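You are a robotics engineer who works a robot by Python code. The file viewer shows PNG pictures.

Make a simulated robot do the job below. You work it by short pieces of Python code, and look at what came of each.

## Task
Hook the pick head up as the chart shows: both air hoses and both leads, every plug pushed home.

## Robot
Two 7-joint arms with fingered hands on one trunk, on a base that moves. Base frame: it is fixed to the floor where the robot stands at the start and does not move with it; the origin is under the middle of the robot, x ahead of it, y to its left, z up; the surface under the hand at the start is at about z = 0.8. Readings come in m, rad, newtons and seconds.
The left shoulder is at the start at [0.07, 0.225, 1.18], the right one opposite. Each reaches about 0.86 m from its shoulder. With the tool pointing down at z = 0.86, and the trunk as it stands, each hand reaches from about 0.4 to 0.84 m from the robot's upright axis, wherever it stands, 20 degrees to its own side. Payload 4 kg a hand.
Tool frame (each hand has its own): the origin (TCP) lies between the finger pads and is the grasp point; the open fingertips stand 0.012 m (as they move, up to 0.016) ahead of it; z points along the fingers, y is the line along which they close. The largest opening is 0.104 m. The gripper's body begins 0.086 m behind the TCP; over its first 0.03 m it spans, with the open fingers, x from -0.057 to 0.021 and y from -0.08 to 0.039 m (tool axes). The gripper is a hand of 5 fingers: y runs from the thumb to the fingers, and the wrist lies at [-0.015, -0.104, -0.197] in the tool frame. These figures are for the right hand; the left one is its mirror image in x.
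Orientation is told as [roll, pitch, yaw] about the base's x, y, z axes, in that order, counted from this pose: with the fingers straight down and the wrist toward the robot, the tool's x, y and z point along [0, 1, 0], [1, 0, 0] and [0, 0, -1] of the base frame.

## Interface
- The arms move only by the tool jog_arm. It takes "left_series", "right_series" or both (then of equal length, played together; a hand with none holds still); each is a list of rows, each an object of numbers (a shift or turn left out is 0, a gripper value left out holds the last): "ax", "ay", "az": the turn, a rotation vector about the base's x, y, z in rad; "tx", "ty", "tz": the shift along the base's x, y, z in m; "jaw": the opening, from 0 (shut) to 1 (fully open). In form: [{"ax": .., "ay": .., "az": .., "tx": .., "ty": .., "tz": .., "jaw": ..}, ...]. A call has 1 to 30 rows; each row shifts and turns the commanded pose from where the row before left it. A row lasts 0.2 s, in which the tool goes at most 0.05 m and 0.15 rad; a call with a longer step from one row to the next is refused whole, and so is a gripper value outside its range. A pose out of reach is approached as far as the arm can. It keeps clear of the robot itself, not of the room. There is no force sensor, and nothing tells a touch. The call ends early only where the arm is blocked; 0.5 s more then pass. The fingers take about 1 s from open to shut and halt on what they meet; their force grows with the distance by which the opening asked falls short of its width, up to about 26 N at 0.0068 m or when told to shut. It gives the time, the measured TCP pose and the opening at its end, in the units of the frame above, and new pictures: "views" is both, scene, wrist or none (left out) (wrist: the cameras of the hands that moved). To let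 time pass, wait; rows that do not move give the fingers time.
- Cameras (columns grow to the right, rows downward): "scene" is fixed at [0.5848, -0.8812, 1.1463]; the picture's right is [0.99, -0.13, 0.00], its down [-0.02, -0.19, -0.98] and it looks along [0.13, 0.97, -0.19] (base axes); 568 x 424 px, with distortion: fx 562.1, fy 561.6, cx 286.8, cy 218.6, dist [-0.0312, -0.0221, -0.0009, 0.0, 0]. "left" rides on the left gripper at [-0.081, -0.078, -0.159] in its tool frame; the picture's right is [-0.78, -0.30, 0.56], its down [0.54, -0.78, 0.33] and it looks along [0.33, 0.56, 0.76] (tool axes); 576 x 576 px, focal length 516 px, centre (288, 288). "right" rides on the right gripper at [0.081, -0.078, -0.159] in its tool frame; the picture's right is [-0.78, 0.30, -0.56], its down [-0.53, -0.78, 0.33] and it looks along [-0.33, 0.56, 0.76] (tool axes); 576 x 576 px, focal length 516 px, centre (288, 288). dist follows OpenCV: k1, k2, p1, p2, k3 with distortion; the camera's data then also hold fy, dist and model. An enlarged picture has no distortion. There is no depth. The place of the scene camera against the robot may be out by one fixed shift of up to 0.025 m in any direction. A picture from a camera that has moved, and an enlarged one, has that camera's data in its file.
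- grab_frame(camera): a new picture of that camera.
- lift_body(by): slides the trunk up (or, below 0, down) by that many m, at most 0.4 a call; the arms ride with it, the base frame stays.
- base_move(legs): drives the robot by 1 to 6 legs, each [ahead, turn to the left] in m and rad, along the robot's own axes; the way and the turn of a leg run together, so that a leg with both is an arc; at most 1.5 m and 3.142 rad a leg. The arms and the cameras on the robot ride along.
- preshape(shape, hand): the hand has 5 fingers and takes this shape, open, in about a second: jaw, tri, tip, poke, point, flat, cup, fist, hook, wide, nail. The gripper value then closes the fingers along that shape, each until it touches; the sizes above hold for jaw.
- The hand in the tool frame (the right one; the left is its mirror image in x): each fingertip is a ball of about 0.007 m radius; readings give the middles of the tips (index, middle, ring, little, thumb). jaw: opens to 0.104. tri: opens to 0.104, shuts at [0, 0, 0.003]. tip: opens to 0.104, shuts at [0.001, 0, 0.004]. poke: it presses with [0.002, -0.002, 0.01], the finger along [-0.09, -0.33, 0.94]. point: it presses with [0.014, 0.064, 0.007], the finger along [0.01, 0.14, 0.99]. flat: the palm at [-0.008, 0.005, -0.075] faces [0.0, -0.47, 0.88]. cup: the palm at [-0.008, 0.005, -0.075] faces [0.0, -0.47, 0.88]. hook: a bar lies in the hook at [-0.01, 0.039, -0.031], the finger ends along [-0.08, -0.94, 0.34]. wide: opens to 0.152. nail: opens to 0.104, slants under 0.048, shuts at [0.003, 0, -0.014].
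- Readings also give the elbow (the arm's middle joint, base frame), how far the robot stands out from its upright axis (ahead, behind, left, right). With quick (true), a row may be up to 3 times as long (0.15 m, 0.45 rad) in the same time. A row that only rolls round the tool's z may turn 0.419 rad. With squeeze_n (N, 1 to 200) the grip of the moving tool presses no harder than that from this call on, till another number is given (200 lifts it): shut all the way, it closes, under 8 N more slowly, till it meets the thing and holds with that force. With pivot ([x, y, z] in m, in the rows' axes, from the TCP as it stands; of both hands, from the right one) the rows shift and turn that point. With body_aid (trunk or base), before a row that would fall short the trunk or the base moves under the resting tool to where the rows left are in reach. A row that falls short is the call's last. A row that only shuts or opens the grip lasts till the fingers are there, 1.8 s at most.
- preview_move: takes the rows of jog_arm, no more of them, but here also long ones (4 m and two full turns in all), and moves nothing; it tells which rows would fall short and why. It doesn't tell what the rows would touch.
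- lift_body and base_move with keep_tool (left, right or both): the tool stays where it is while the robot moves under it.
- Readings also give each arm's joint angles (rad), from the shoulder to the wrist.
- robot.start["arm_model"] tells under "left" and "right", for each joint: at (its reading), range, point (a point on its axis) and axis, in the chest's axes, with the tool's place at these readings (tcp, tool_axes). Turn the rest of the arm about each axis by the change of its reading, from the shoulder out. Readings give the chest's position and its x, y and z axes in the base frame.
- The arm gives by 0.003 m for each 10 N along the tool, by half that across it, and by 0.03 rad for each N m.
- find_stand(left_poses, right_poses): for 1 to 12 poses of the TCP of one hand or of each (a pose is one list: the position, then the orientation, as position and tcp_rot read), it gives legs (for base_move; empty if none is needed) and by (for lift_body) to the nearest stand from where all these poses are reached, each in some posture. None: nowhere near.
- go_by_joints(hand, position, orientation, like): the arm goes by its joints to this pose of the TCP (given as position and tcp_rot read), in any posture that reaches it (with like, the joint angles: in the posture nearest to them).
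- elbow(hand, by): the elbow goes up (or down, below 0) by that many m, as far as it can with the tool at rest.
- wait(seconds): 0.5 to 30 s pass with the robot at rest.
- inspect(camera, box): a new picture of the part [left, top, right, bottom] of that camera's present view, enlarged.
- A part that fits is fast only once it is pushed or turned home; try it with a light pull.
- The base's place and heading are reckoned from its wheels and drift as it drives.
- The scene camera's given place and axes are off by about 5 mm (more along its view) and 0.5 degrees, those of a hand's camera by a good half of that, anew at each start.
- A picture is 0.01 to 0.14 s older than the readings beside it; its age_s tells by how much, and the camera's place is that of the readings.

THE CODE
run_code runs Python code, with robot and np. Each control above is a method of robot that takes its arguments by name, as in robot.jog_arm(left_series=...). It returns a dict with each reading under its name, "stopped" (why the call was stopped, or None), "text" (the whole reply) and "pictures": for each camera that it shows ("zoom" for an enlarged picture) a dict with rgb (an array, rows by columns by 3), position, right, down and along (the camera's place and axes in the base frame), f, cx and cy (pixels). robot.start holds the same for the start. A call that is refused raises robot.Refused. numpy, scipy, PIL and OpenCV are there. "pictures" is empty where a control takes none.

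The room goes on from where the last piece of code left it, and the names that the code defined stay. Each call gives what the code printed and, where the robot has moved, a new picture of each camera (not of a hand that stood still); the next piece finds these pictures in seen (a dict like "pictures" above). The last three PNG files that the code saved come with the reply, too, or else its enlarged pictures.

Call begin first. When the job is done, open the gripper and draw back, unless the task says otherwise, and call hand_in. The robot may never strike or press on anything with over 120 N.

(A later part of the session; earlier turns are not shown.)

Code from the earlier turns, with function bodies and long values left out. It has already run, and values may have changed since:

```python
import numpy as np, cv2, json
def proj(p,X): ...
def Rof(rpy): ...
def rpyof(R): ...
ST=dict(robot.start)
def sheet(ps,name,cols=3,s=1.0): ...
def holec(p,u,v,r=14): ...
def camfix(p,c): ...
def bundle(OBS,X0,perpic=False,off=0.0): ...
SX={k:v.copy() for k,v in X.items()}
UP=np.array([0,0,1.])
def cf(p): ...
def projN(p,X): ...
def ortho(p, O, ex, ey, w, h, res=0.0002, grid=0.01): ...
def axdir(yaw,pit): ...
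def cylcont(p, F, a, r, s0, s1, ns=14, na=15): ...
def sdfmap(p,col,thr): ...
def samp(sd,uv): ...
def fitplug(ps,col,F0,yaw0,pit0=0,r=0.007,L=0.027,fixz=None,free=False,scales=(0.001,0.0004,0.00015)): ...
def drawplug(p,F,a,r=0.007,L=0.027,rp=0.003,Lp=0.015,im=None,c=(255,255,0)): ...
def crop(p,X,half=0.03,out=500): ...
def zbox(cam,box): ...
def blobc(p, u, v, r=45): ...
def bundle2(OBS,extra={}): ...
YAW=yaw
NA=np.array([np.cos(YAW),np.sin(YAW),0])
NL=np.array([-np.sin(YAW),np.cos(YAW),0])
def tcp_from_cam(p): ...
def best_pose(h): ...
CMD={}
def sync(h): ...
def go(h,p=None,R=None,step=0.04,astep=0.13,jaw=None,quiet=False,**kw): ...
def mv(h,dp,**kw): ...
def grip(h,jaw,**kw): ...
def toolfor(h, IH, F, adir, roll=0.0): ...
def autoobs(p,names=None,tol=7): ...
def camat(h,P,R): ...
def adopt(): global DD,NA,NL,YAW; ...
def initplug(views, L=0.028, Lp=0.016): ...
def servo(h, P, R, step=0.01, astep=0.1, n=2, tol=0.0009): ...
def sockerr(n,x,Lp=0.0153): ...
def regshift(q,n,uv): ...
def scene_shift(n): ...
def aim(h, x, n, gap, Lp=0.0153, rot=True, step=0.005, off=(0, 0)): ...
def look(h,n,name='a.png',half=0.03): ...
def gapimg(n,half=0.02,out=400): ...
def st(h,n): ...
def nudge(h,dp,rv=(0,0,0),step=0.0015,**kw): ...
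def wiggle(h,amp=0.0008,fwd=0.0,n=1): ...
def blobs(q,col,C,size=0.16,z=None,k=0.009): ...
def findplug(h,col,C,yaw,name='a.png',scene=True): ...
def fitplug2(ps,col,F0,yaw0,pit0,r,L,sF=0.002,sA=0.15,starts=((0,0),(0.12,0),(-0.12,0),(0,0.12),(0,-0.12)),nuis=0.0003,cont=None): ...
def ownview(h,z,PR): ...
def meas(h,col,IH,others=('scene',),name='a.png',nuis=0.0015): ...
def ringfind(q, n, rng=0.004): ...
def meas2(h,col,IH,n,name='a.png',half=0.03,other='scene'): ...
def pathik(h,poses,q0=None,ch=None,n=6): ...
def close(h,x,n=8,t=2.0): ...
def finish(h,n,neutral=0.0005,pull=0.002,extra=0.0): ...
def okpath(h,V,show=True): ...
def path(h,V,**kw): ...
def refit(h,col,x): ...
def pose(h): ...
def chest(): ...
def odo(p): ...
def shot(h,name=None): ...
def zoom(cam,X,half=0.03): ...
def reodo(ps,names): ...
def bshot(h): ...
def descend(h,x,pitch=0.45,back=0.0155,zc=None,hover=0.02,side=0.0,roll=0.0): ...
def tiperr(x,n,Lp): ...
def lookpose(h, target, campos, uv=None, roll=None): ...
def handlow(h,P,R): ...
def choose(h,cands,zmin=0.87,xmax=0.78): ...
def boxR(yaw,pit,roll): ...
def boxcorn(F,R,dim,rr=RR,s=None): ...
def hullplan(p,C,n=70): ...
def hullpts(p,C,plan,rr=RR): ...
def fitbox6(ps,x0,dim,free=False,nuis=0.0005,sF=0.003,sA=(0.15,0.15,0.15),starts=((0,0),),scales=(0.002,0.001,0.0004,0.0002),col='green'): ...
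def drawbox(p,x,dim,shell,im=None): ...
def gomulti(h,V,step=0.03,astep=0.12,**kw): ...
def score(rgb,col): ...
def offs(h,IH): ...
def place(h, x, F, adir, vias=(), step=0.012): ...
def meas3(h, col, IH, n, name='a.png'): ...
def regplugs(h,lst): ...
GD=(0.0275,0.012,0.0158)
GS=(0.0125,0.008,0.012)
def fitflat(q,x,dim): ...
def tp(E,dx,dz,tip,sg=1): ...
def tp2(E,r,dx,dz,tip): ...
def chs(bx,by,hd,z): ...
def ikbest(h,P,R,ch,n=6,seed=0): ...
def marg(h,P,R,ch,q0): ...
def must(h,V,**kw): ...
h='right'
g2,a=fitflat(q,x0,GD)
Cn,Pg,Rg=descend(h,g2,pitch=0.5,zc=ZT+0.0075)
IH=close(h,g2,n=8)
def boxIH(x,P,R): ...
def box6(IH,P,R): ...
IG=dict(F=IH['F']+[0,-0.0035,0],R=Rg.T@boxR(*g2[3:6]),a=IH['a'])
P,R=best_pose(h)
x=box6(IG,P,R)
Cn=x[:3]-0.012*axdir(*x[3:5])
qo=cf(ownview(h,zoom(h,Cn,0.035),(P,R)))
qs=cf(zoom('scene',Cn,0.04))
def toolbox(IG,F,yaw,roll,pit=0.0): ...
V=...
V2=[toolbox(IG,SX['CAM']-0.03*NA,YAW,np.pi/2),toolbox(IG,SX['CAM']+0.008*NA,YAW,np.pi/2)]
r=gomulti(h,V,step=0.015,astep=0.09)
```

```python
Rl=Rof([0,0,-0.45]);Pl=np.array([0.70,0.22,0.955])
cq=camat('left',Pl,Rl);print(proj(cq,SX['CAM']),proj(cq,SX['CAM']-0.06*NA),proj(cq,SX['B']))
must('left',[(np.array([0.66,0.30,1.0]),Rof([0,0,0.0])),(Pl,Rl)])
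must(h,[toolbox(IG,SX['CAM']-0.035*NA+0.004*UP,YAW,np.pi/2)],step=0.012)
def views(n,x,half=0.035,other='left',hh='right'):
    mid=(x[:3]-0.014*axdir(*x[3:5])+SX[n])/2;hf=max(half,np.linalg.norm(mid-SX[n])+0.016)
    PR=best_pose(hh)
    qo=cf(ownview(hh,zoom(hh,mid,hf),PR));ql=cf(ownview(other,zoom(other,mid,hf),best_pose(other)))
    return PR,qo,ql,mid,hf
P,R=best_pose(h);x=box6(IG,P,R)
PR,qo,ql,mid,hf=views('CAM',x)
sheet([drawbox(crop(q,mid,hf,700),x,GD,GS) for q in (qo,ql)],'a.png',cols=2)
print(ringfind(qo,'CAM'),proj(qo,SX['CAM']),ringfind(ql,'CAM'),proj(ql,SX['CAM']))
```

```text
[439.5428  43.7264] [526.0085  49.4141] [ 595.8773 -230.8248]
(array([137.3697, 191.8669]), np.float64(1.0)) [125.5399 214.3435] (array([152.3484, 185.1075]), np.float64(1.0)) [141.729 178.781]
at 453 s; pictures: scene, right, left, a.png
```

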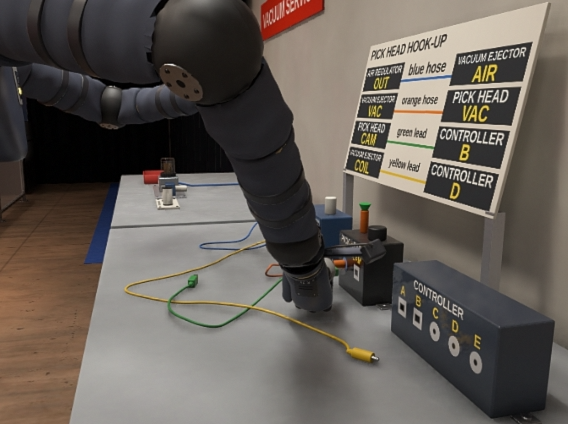

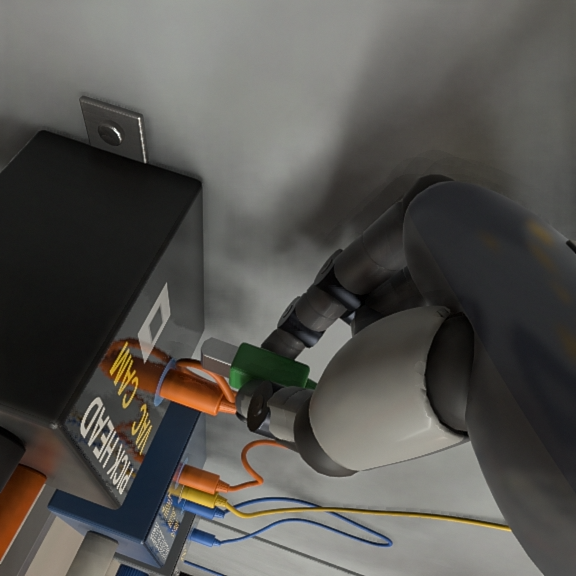

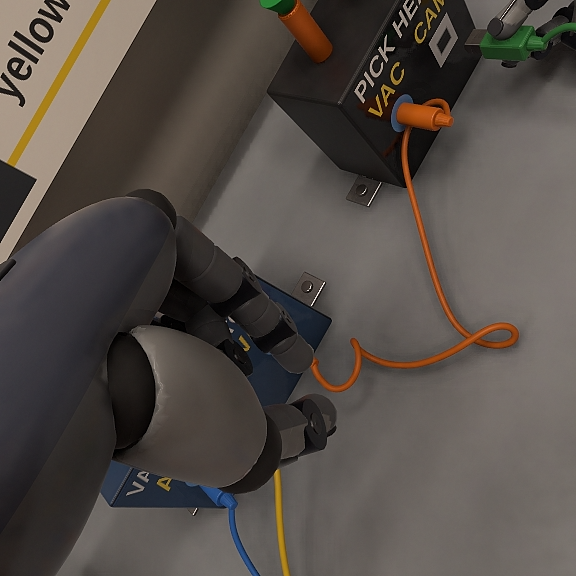

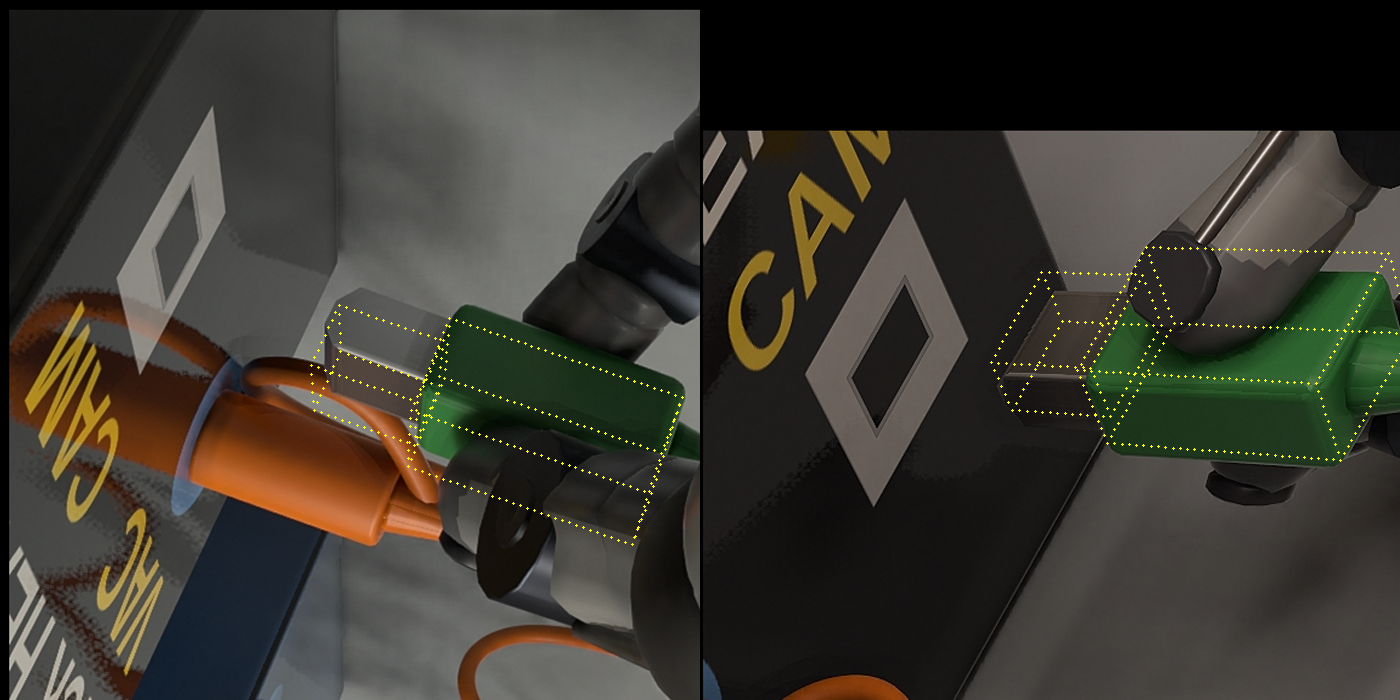

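```python
def measG(hh,IG,n,other='left',name='a.png',draw=True,reg=None):
    P,R=best_pose(hh);x=box6(IG,P,R)
    (P,R),qo,ql,mid,hf=views(n,x,other=other,hh=hh);x=box6(IG,P,R)
    sh=[]
    for k,q in enumerate((qo,ql)):
        o=ringfind(q,n,0.005) if reg is None or reg[k] is None else None
        s=regshift(q,n,o[0]) if o else (reg[k] if reg is not None and reg[k] is not None else np.zeros(3))
        q['position']=q['position']+s;sh.append(s);print('shift',(s*1000).round(1),o and round(o[1],2),end=' ')
    P=P+sh[0];x[:3]+=sh[0]
    x,g=fitbox6([qo,ql],x,GD,nuis=0.0001,sA=(0.1,0.1,0.1));x=x[:6]
    I=boxIH(x,P,R);e=tiperr(x,n,GS[0])
    print('\ngood',round(g,2),'tip along,left,up',(e*1000).round(2),'yaw,pitch,roll',np.round([x[3]-YAW,x[4],abs(x[5])-np.pi/2],3),'F',I['F'],'w',ST[hh+'_grip_width'])
    if draw:
        ims=[]
        for q in (qo,ql):
            c=crop(q,mid,hf*0.9,700);im=drawbox(c,x,GD,GS)
            for u,v in projN(c,SX[n]-np.linspace(0,0.02,11)[:,None]*NA): cv2.circle(im,(int(round(u)),int(round(v))),1,(255,0,0),-1)
            ims.append(im)
        sheet(ims,name,cols=2)
    return I,x,sh,(qo,ql)
must('left',[(Pl+[0.0,-0.025,0.01],Rof([0,0,-0.6]))])
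IG,x,sh,qq=measG(h,IG,'CAM')
```

```text
shift [0.5 1.4 3.1] 1.0 shift [1.3 0.2 1. ] 1.0 
good 0.66 tip along,left,up [-21.13   2.05   3.87] yaw,pitch,roll [ 0.006 -0.014  0.06 ] F [0.0125 0.0013 0.0107] w 0.0056
at 453 s; pictures: scene, left, a.png
```

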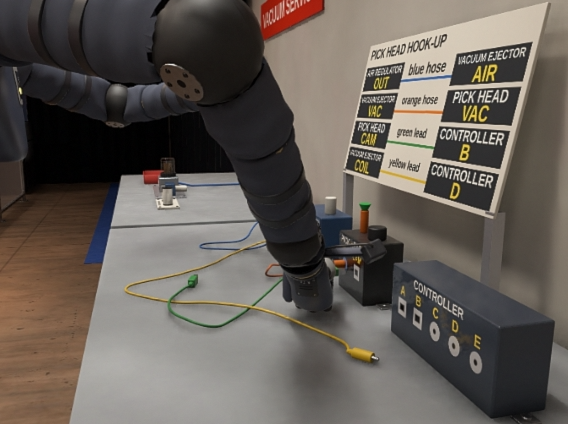

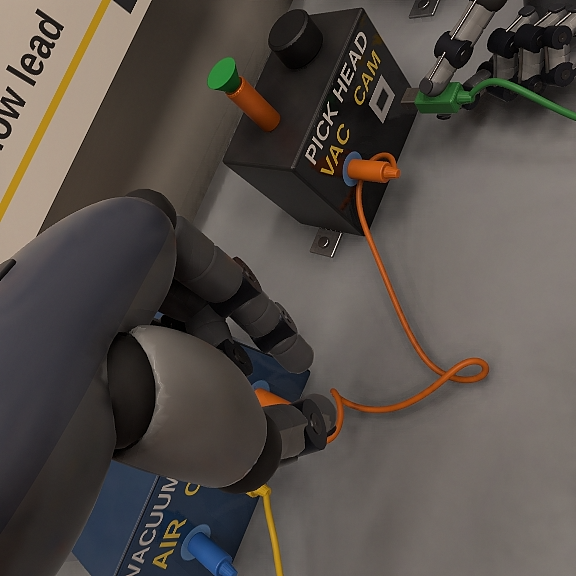

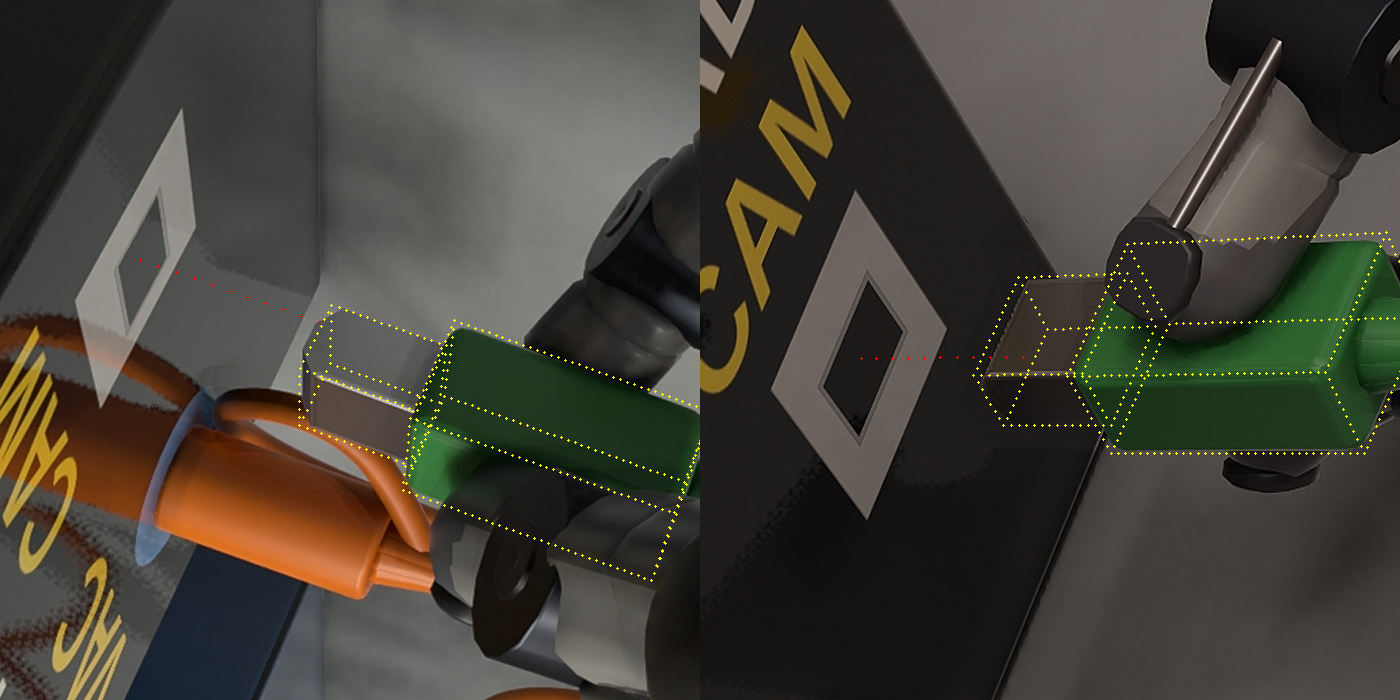

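```python
def aimG(hh,x,I,n,gap,rot=True,step=0.004,off=(0,0)):
    Pm,Rm=best_pose(hh);M=boxR(*x[3:6]);T=x[:3]+M[:,0]*GS[0]
    dR=boxR(YAW,0,np.sign(x[5])*np.pi/2)@M.T if rot else np.eye(3)
    lever=-(Rm@(I['F']+I['a']*GS[0]))   # from tip to TCP
    Tn=SX[n]-gap*NA+off[0]*NL+off[1]*UP
    dp=(Tn-T)+(dR@lever-lever)
    r=go(hh,CMD[hh][0]+dp,dR@CMD[hh][1],step=step,astep=0.03,quiet=True);assert not r.get('stopped')
aimG(h,x,IG,'CAM',0.005)
IG,x,sh,qq=measG(h,IG,'CAM')
```

```text
shift [0.  1.5 2.8] 1.0 shift [1.2 0.2 1. ] 0.89 
good 0.63 tip along,left,up [-4.49  0.17  0.75] yaw,pitch,roll [-0.004 -0.007  0.026] F [0.0124 0.0014 0.011 ] w 0.0056
at 455 s; pictures: scene, right, a.png
```

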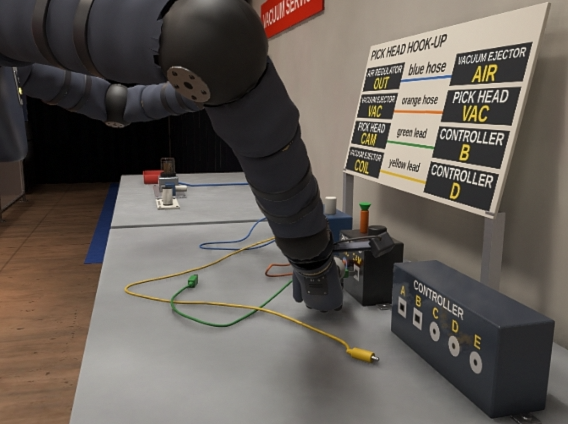

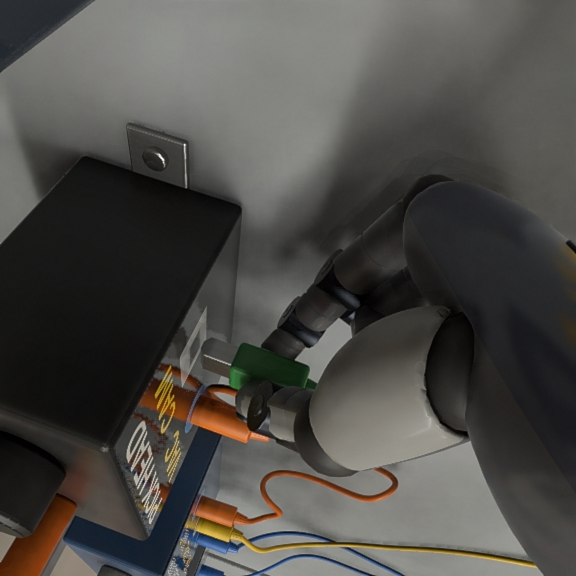

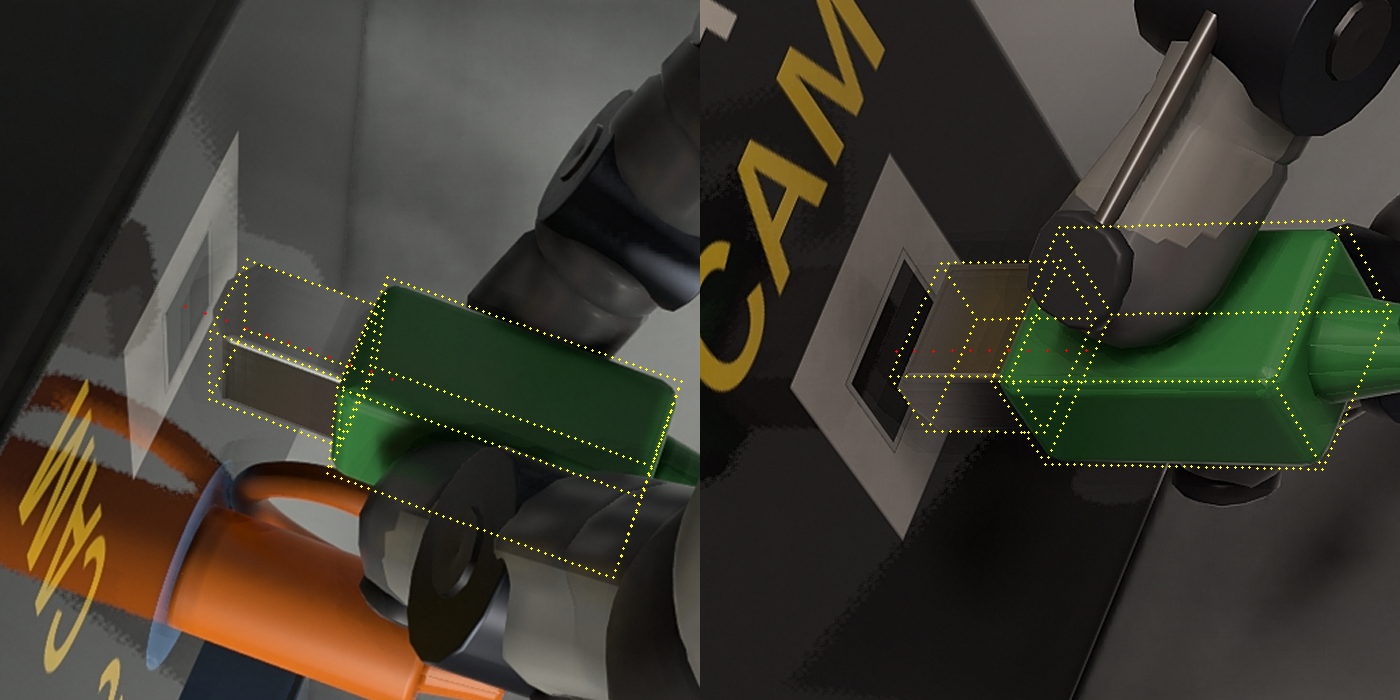

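```python
REG=[s.copy() for s in sh]
nudge(h,-0.0007*UP-0.0001*NL+0.002*NA,rv=-0.02*NA)
IG,x,sh,qq=measG(h,IG,'CAM',draw=False,reg=[None,REG[1]]);st(h,'CAM')
e=tiperr(x,'CAM',GS[0]);REG[0]=sh[0]
assert abs(e[1])<0.001 and abs(e[2])<0.001
nudge(h,-e[1]*NL-e[2]*UP+(0.005-e[0])*NA)
IG,x,sh,qq=measG(h,IG,'CAM',reg=REG);st(h,'CAM')
```

```text
shift [-0.1  1.5  2.8] 0.95 shift [1.2 0.2 1. ] None 
good 0.63 tip along,left,up [-2.77  1.08 -0.37] yaw,pitch,roll [ 0.001 -0.005  0.002] F [0.0122 0.0016 0.0114] w 0.0056
tcp [-31.6  -4.3  -1.4] cmd-meas [-1.5 -1.1 -0.5] [ 0.708  1.492 -1.249] w 0.0056
Traceback (most recent call last):
  File "code132", line 6, in <module>
    assert abs(e[1])<0.001 and abs(e[2])<0.001
           ^^^^^^^^^^^^^^^^^^^^^^^^^^^^^^^^^^^
AssertionError
at 456 s; pictures: scene, 1235_zoom.png, 1237_zoom.png
```

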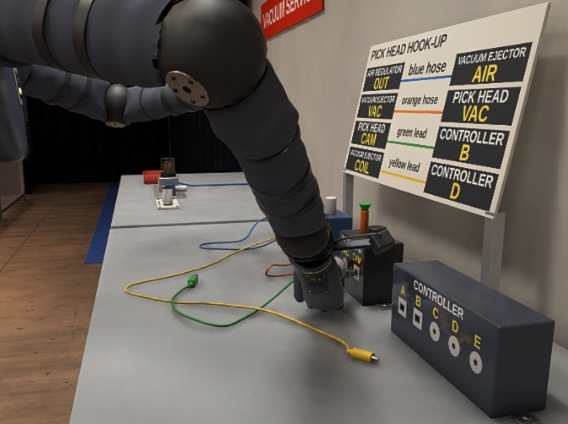

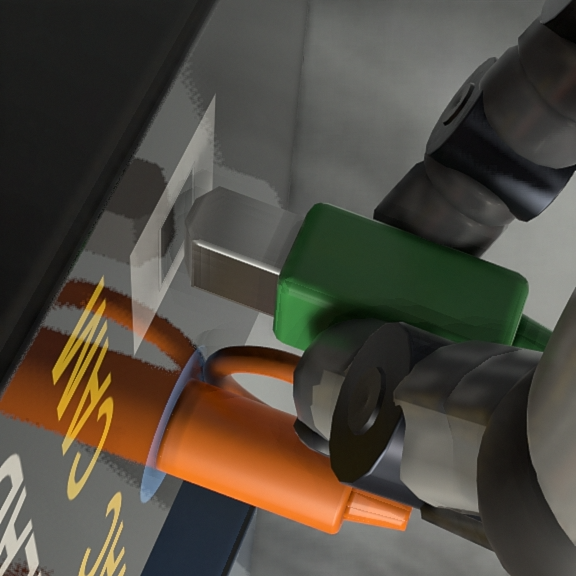

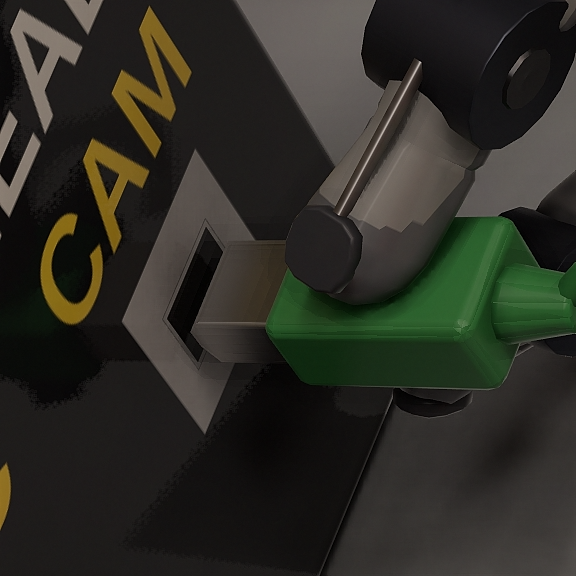

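```python
for k in range(3):
    nudge(h,-0.85*(e[1]*NL+e[2]*UP)+(-0.0015-e[0])*NA)
    IG,x,sh,qq=measG(h,IG,'CAM',draw=False,reg=REG);e=tiperr(x,'CAM',GS[0])
    if abs(e[1])<0.0006 and abs(e[2])<0.0006: break
else: raise SystemExit
nudge(h,-0.7*(e[1]*NL+e[2]*UP)+(0.005-e[0])*NA)
IG,x,sh,qq=measG(h,IG,'CAM',reg=REG);st(h,'CAM')
```

```text
shift [-0.1  1.5  2.8] None shift [1.2 0.2 1. ] None 
good 0.64 tip along,left,up [-1.52 -0.62 -0.55] yaw,pitch,roll [-0.    -0.008  0.005] F [0.0124 0.0014 0.0109] w 0.0056
shift [-0.1  1.5  2.8] None shift [1.2 0.2 1. ] None 
good 0.64 tip along,left,up [-2.42  1.05  0.72] yaw,pitch,roll [ 0.003 -0.004  0.01 ] F [0.0128 0.0008 0.0101] w 0.0056
shift [-0.1  1.5  2.8] None shift [1.2 0.2 1. ] None 
good 0.62 tip along,left,up [-1.56 -0.64  0.69] yaw,pitch,roll [-0.002 -0.011  0.013] F [0.0124 0.0014 0.0109] w 0.0056
Traceback (most recent call last):
  File "code133", line 6, in <module>
    else: raise SystemExit
          ^^^^^^^^^^^^^^^^
SystemExit
at 457 s; pictures: scene, 1255_zoom.png, 1261_zoom.png, 1263_zoom.png
```

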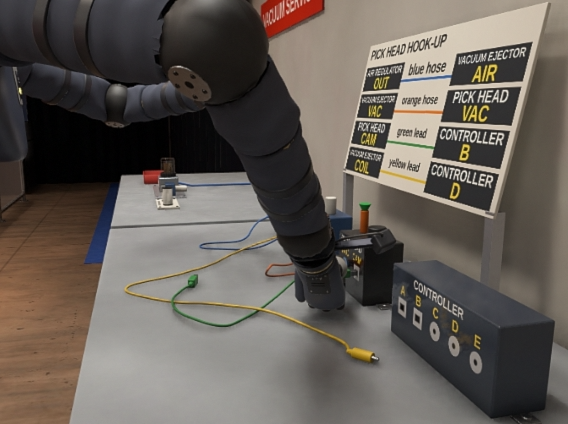

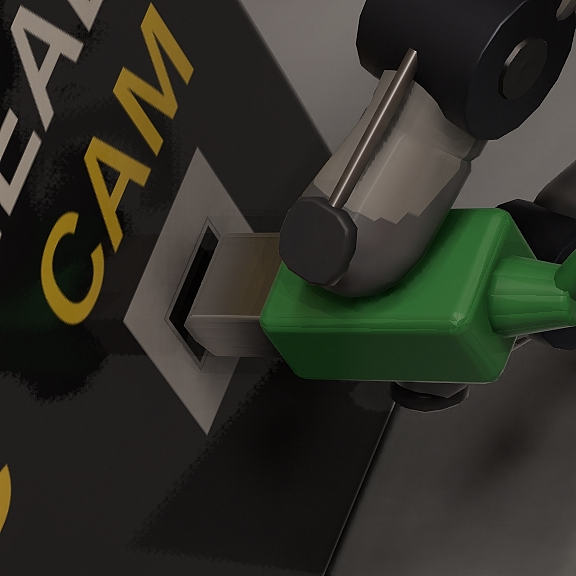

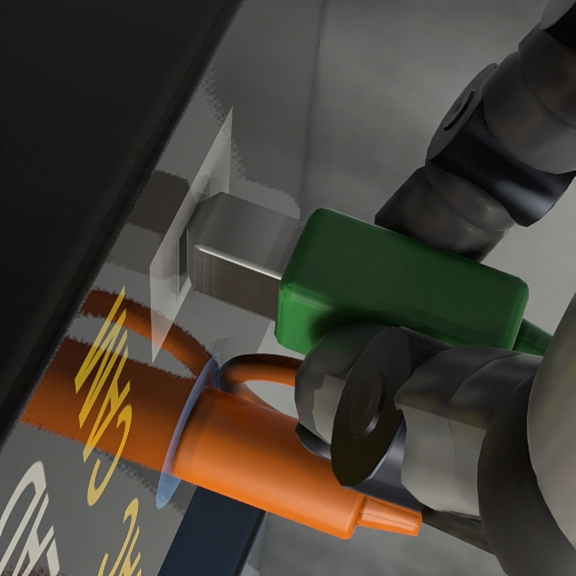

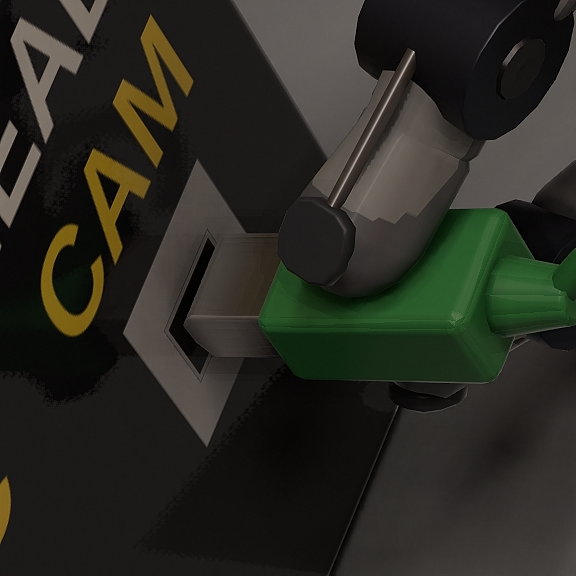

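```python
nudge(h,0.0002*NL-0.0004*UP)
st(h,'CAM')
nudge(h,0.0065*NA)
IG2,x,sh,qq=measG(h,IG,'CAM',reg=REG);st(h,'CAM')
```

```text
tcp [-29.8  -5.8  -1.9] cmd-meas [-1.1 -0.7 -0.3] [ 0.694  1.492 -1.263] w 0.0056
shift [-0.1  1.5  2.8] None shift [1.2 0.2 1. ] None 
good 0.55 tip along,left,up [ 2.7   0.9  -0.05] yaw,pitch,roll [0.024 0.034 0.073] F [0.0111 0.0014 0.0116] w 0.0047
tcp [-25.2  -5.6  -1.7] cmd-meas [ 0.8 -1.  -0.5] [ 0.691  1.49  -1.263] w 0.0047
at 459 s; pictures: scene, right, a.png
```

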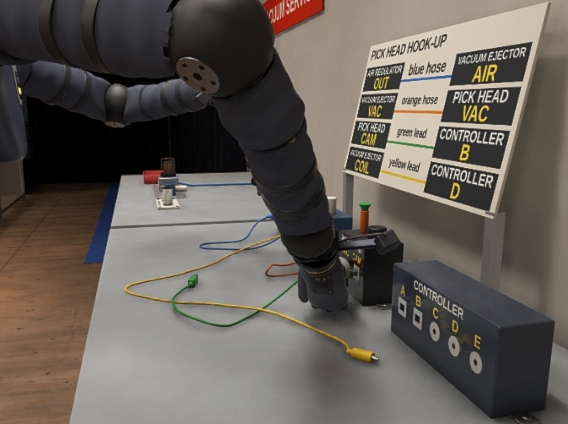

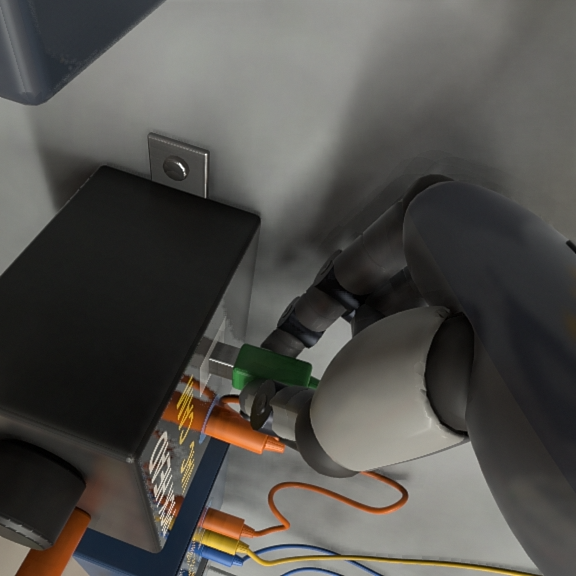

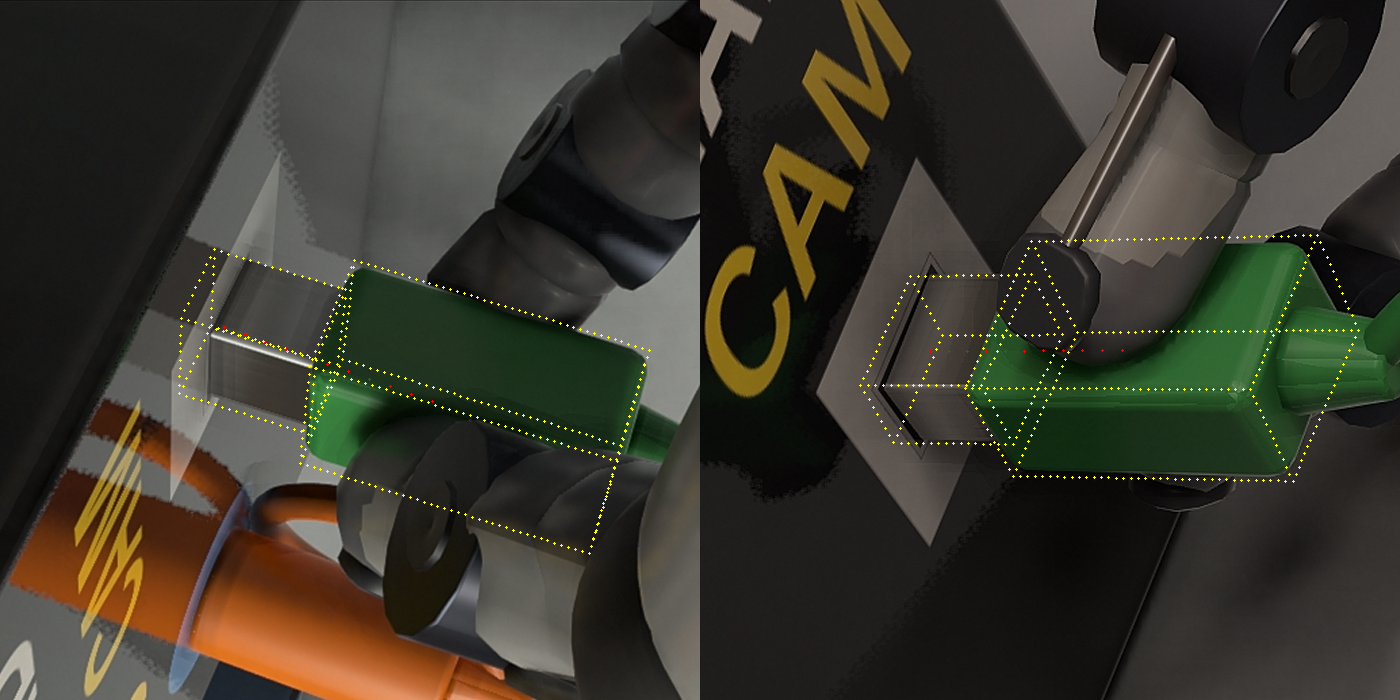

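```python
def lookG(n,hh='right',other='left',half=0.028,out=450):
    c=SX[n]-0.014*NA
    a=crop(cf(ownview(hh,zoom(hh,c,0.032),best_pose(hh))),c,half,out);b=crop(cf(ownview(other,zoom(other,c,0.032),best_pose(other))),c,half,out)
    return [a,b]
ims=[]
for k in range(2):
    wiggle(h,0.0004,0.003);st(h,'CAM');print(np.array(ST['right_fingertips'])[[0,4]].tolist());ims+=lookG('CAM')
sheet(ims,'a.png',cols=2)
```

```text
tcp [-22.4  -5.4  -1.1] cmd-meas [ 1.  -1.1 -1.1] [ 0.675  1.491 -1.276] w 0.0042
[[0.0013, 0.0093, 0.0046], [0.0015, -0.0112, 0.0033]]
tcp [-21.8  -6.2  -2.3] cmd-meas [ 3.4 -0.3  0.1] [ 0.676  1.489 -1.274] w 0.0042
[[0.0013, 0.0093, 0.0046], [0.0015, -0.0112, 0.0033]]
at 464 s; pictures: scene, right, a.png
```

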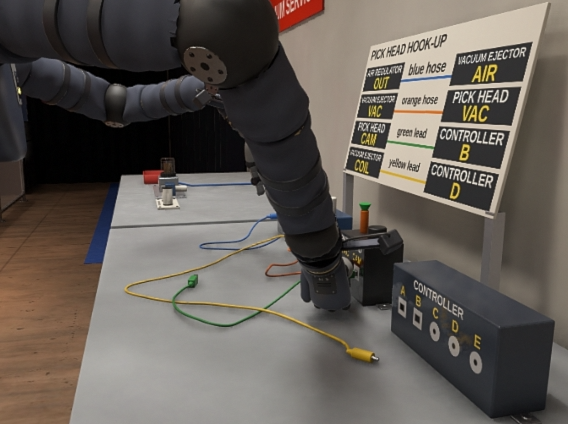

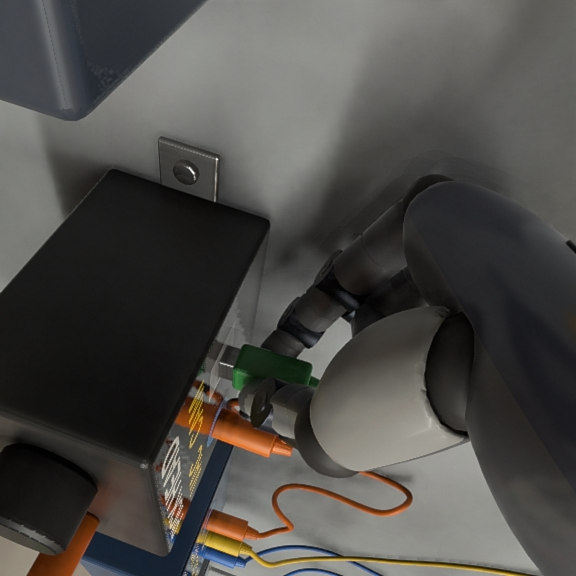

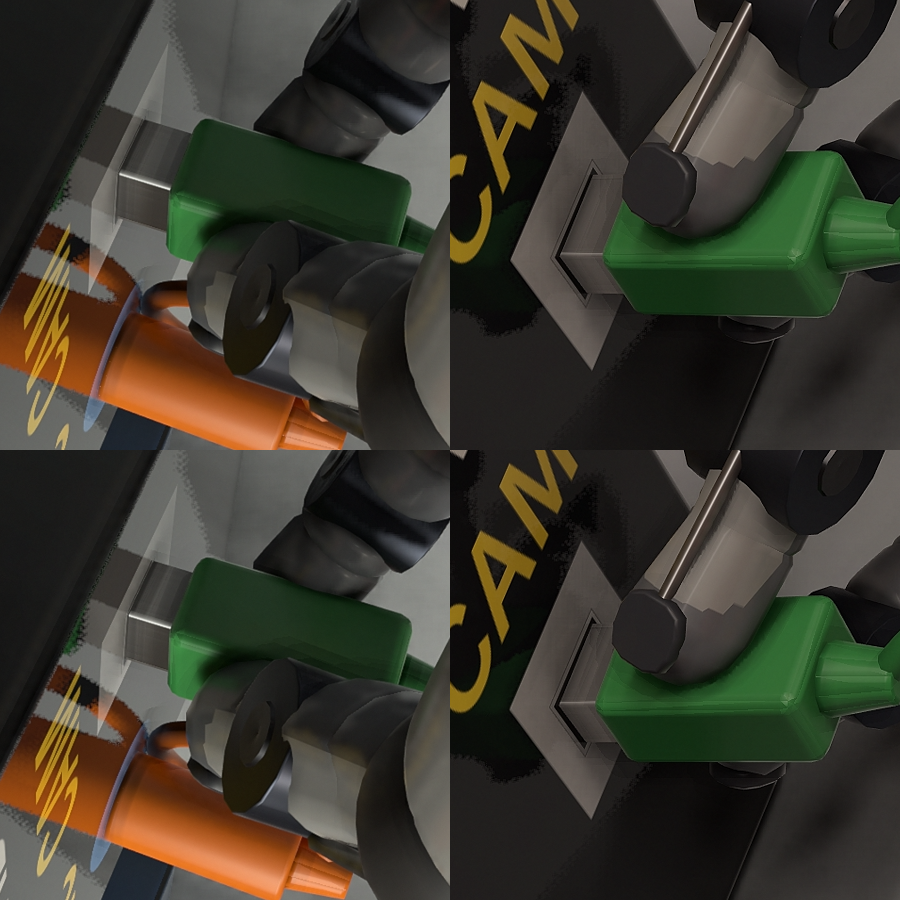

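```python
ims=[]
for k in range(2):
    wiggle(h,0.0005,0.003);st(h,'CAM');ims+=lookG('CAM')
sheet(ims,'a.png',cols=2)
```

```text
tcp [-20.2  -6.6  -0.8] cmd-meas [ 4.8  0.1 -1.4] [ 0.676  1.492 -1.272] w 0.0042
tcp [-19.4  -5.2  -1.3] cmd-meas [ 7.  -1.3 -0.9] [ 0.68   1.491 -1.266] w 0.0042
at 468 s; pictures: scene, a.png
```

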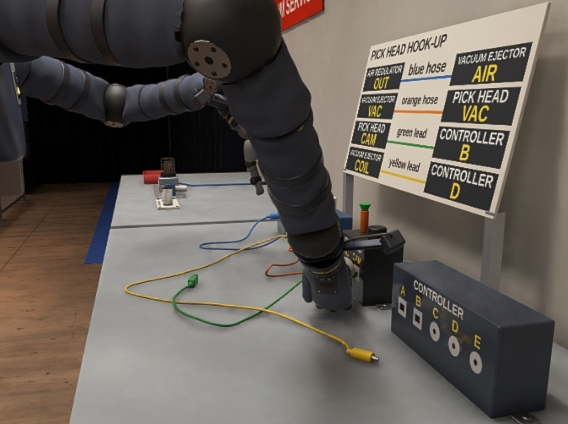

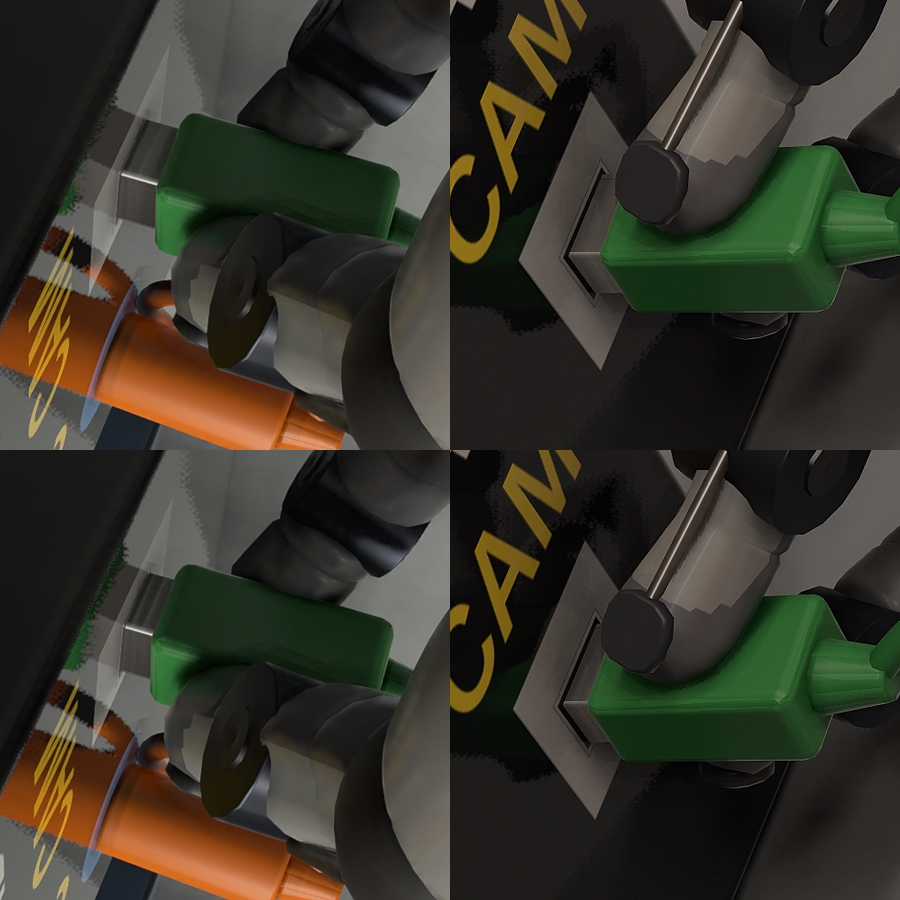

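```python
ims=[]
wiggle(h,0.0009,0.001);st(h,'CAM');ims+=lookG('CAM')
wiggle(h,0.0009,0.002);st(h,'CAM');ims+=lookG('CAM')
sheet(ims,'a.png',cols=2)
```

```text
tcp [-16.3  -6.1  -1.2] cmd-meas [ 4.9 -0.4 -1. ] [ 0.656  1.492 -1.292] w 0.0042
tcp [-15.4  -4.5  -1.8] cmd-meas [ 6.  -2.  -0.4] [ 0.679  1.492 -1.269] w 0.0042
at 473 s; pictures: scene, right, a.png
```

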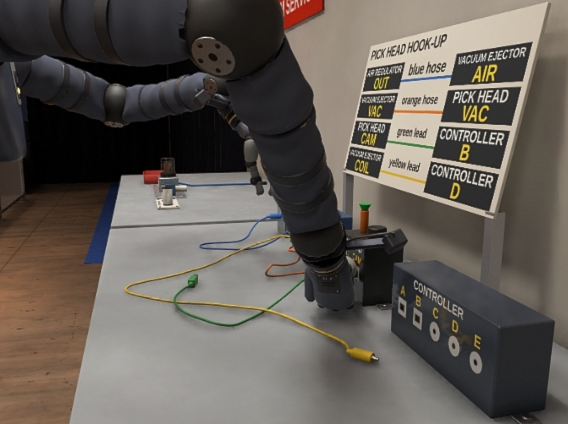

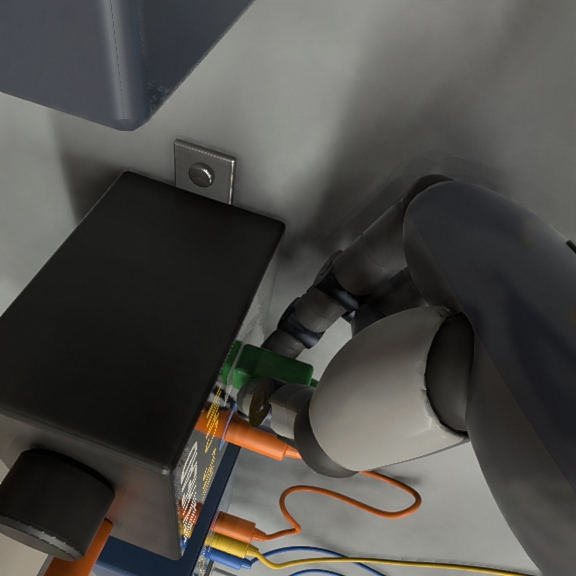

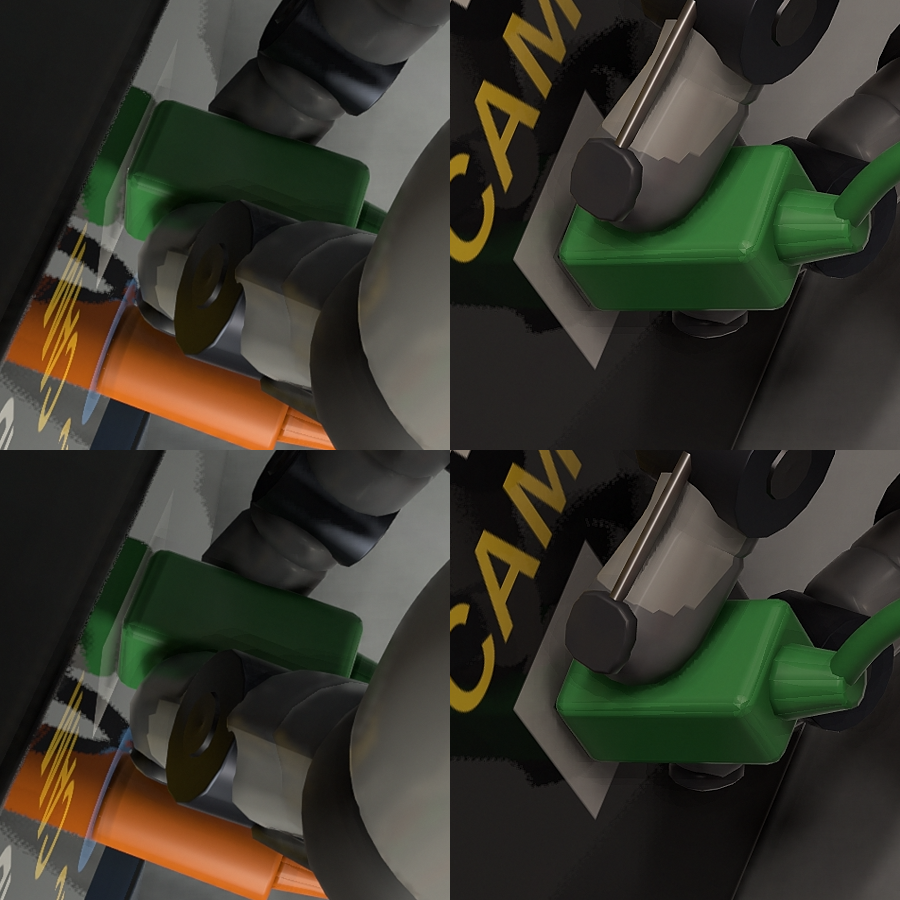

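```python
ims=lookG('CAM',half=0.02,out=500)
wiggle(h,0.0009,0.0015);st(h,'CAM');ims+=lookG('CAM',half=0.02,out=500)
sheet(ims,'a.png',cols=2)
IG2,x,sh,qq=measG(h,dict(IG,F=IG['F']-0.002*IG['a']),'CAM',reg=REG,name='b.png')
```

```text
tcp [-14.7  -4.   -1.5] cmd-meas [ 6.8 -2.5 -0.7] [ 0.673  1.49  -1.272] w 0.0042
shift [-0.1  1.5  2.8] None shift [1.2 0.2 1. ] None 
good 0.58 tip along,left,up [12.28  0.92  0.27] yaw,pitch,roll [ 0.018  0.007 -0.005] F [0.011  0.0011 0.0098] w 0.0042
at 475 s; pictures: scene, a.png, b.png
```

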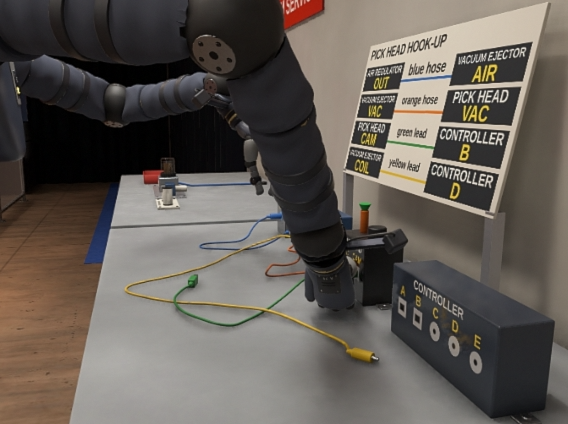

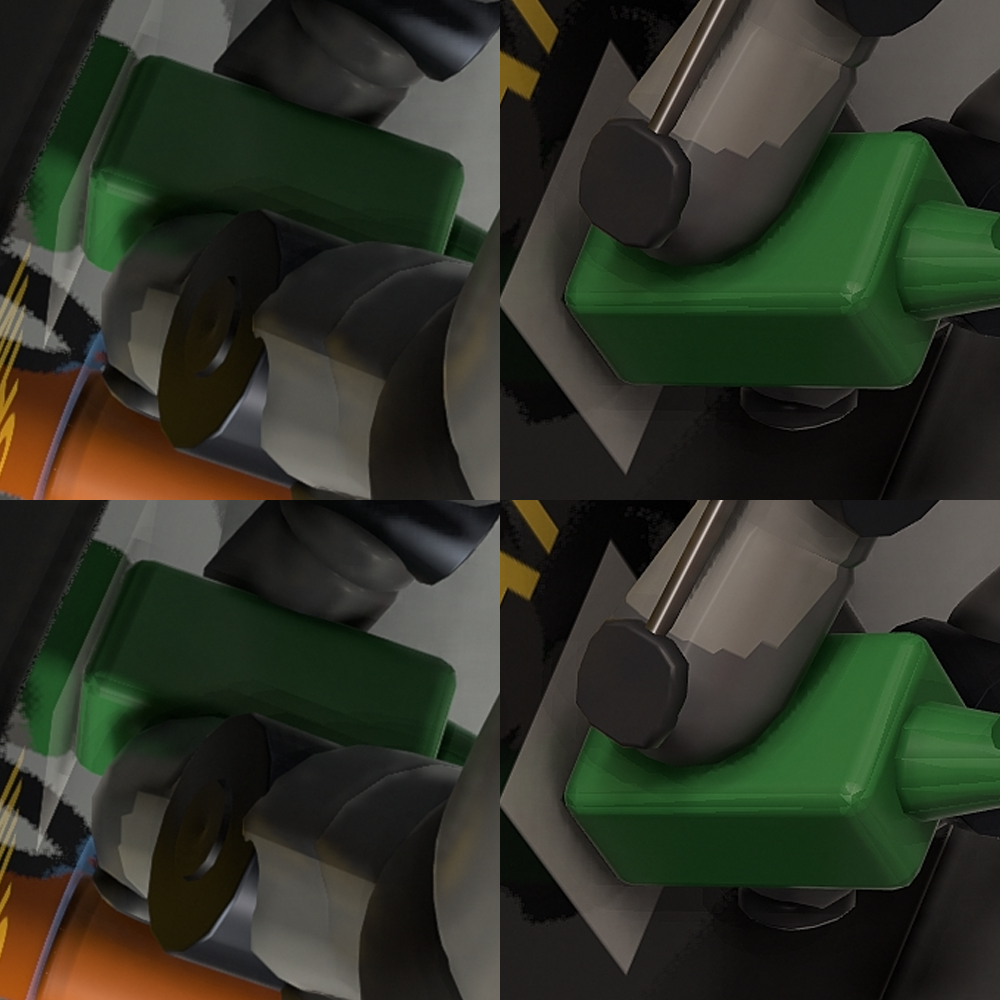

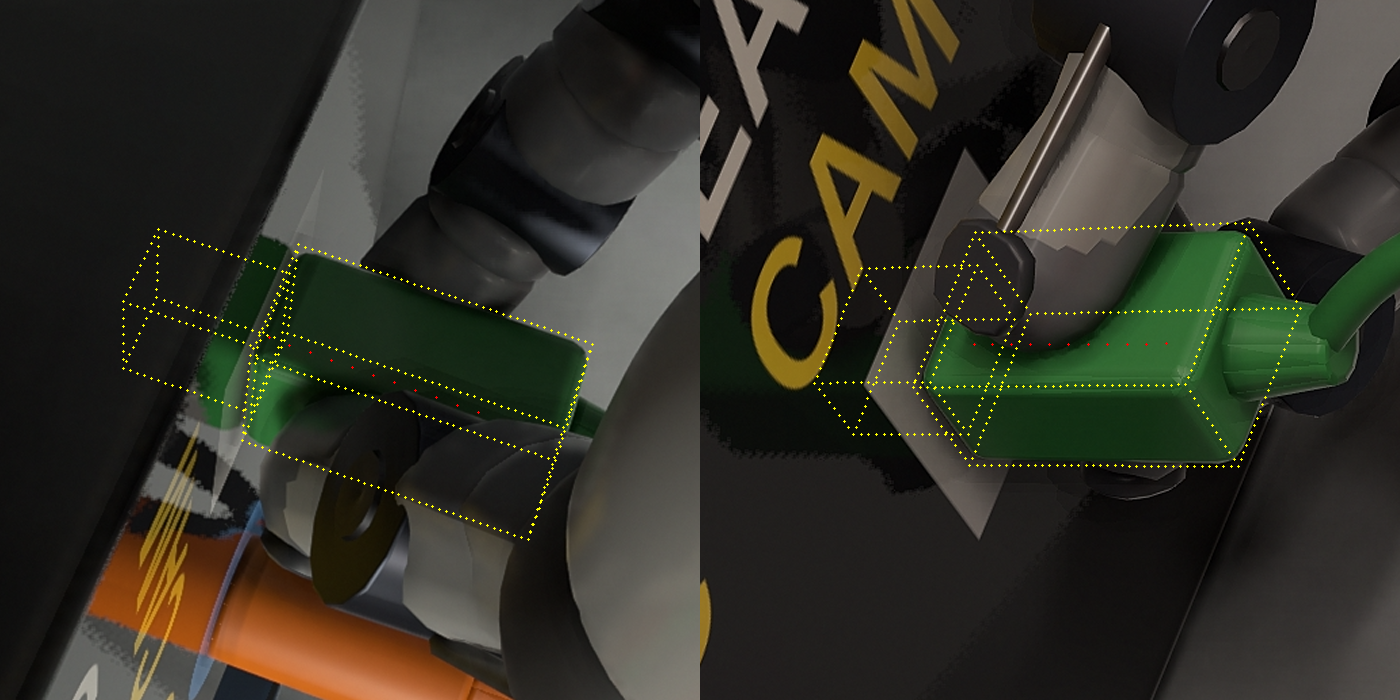

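```python
def finishG(hh,n,other,neutral=-0.0012):
    ims=[lookG(n,hh,other,0.02,400)[1]]
    P,R=best_pose(hh);e=(CMD[hh][0]-P)@NA
    nudge(hh,-(e-neutral+0.001)*NA,step=0.002);st(hh,n)
    nudge(hh,-0.0025*NA);st(hh,n);ims.append(lookG(n,hh,other,0.02,400)[1])
    nudge(hh,0.0055*NA);nudge(hh,-0.003*NA)
    grip(hh,0.18)
    z=CMD[hh][1][:,2]
    must(hh,[(CMD[hh][0]-0.028*z-0.004*NA,CMD[hh][1])],step=0.008)
    ims.append(lookG(n,hh,other,0.02,400)[1]);ims.append(lookG(n,hh,other,0.02,400)[0])
    sheet(ims,'a.png',cols=4)
finishG(h,'CAM','left')
```

```text
tcp [-17.2  -4.3  -1. ] cmd-meas [ 0.3 -2.2 -1.2] [ 0.702  1.489 -1.252] w 0.0042
tcp [-16.7  -4.1  -0.7] cmd-meas [-2.7 -2.4 -1.5] [ 0.722  1.492 -1.233] w 0.0044
width 0.0196 [[0.0, 0.0168, 0.0039], [-0.0078, -0.0035, -0.0491], [0.0018, -0.0175, 0.0031]]
at 482 s; pictures: scene, right, a.png
```

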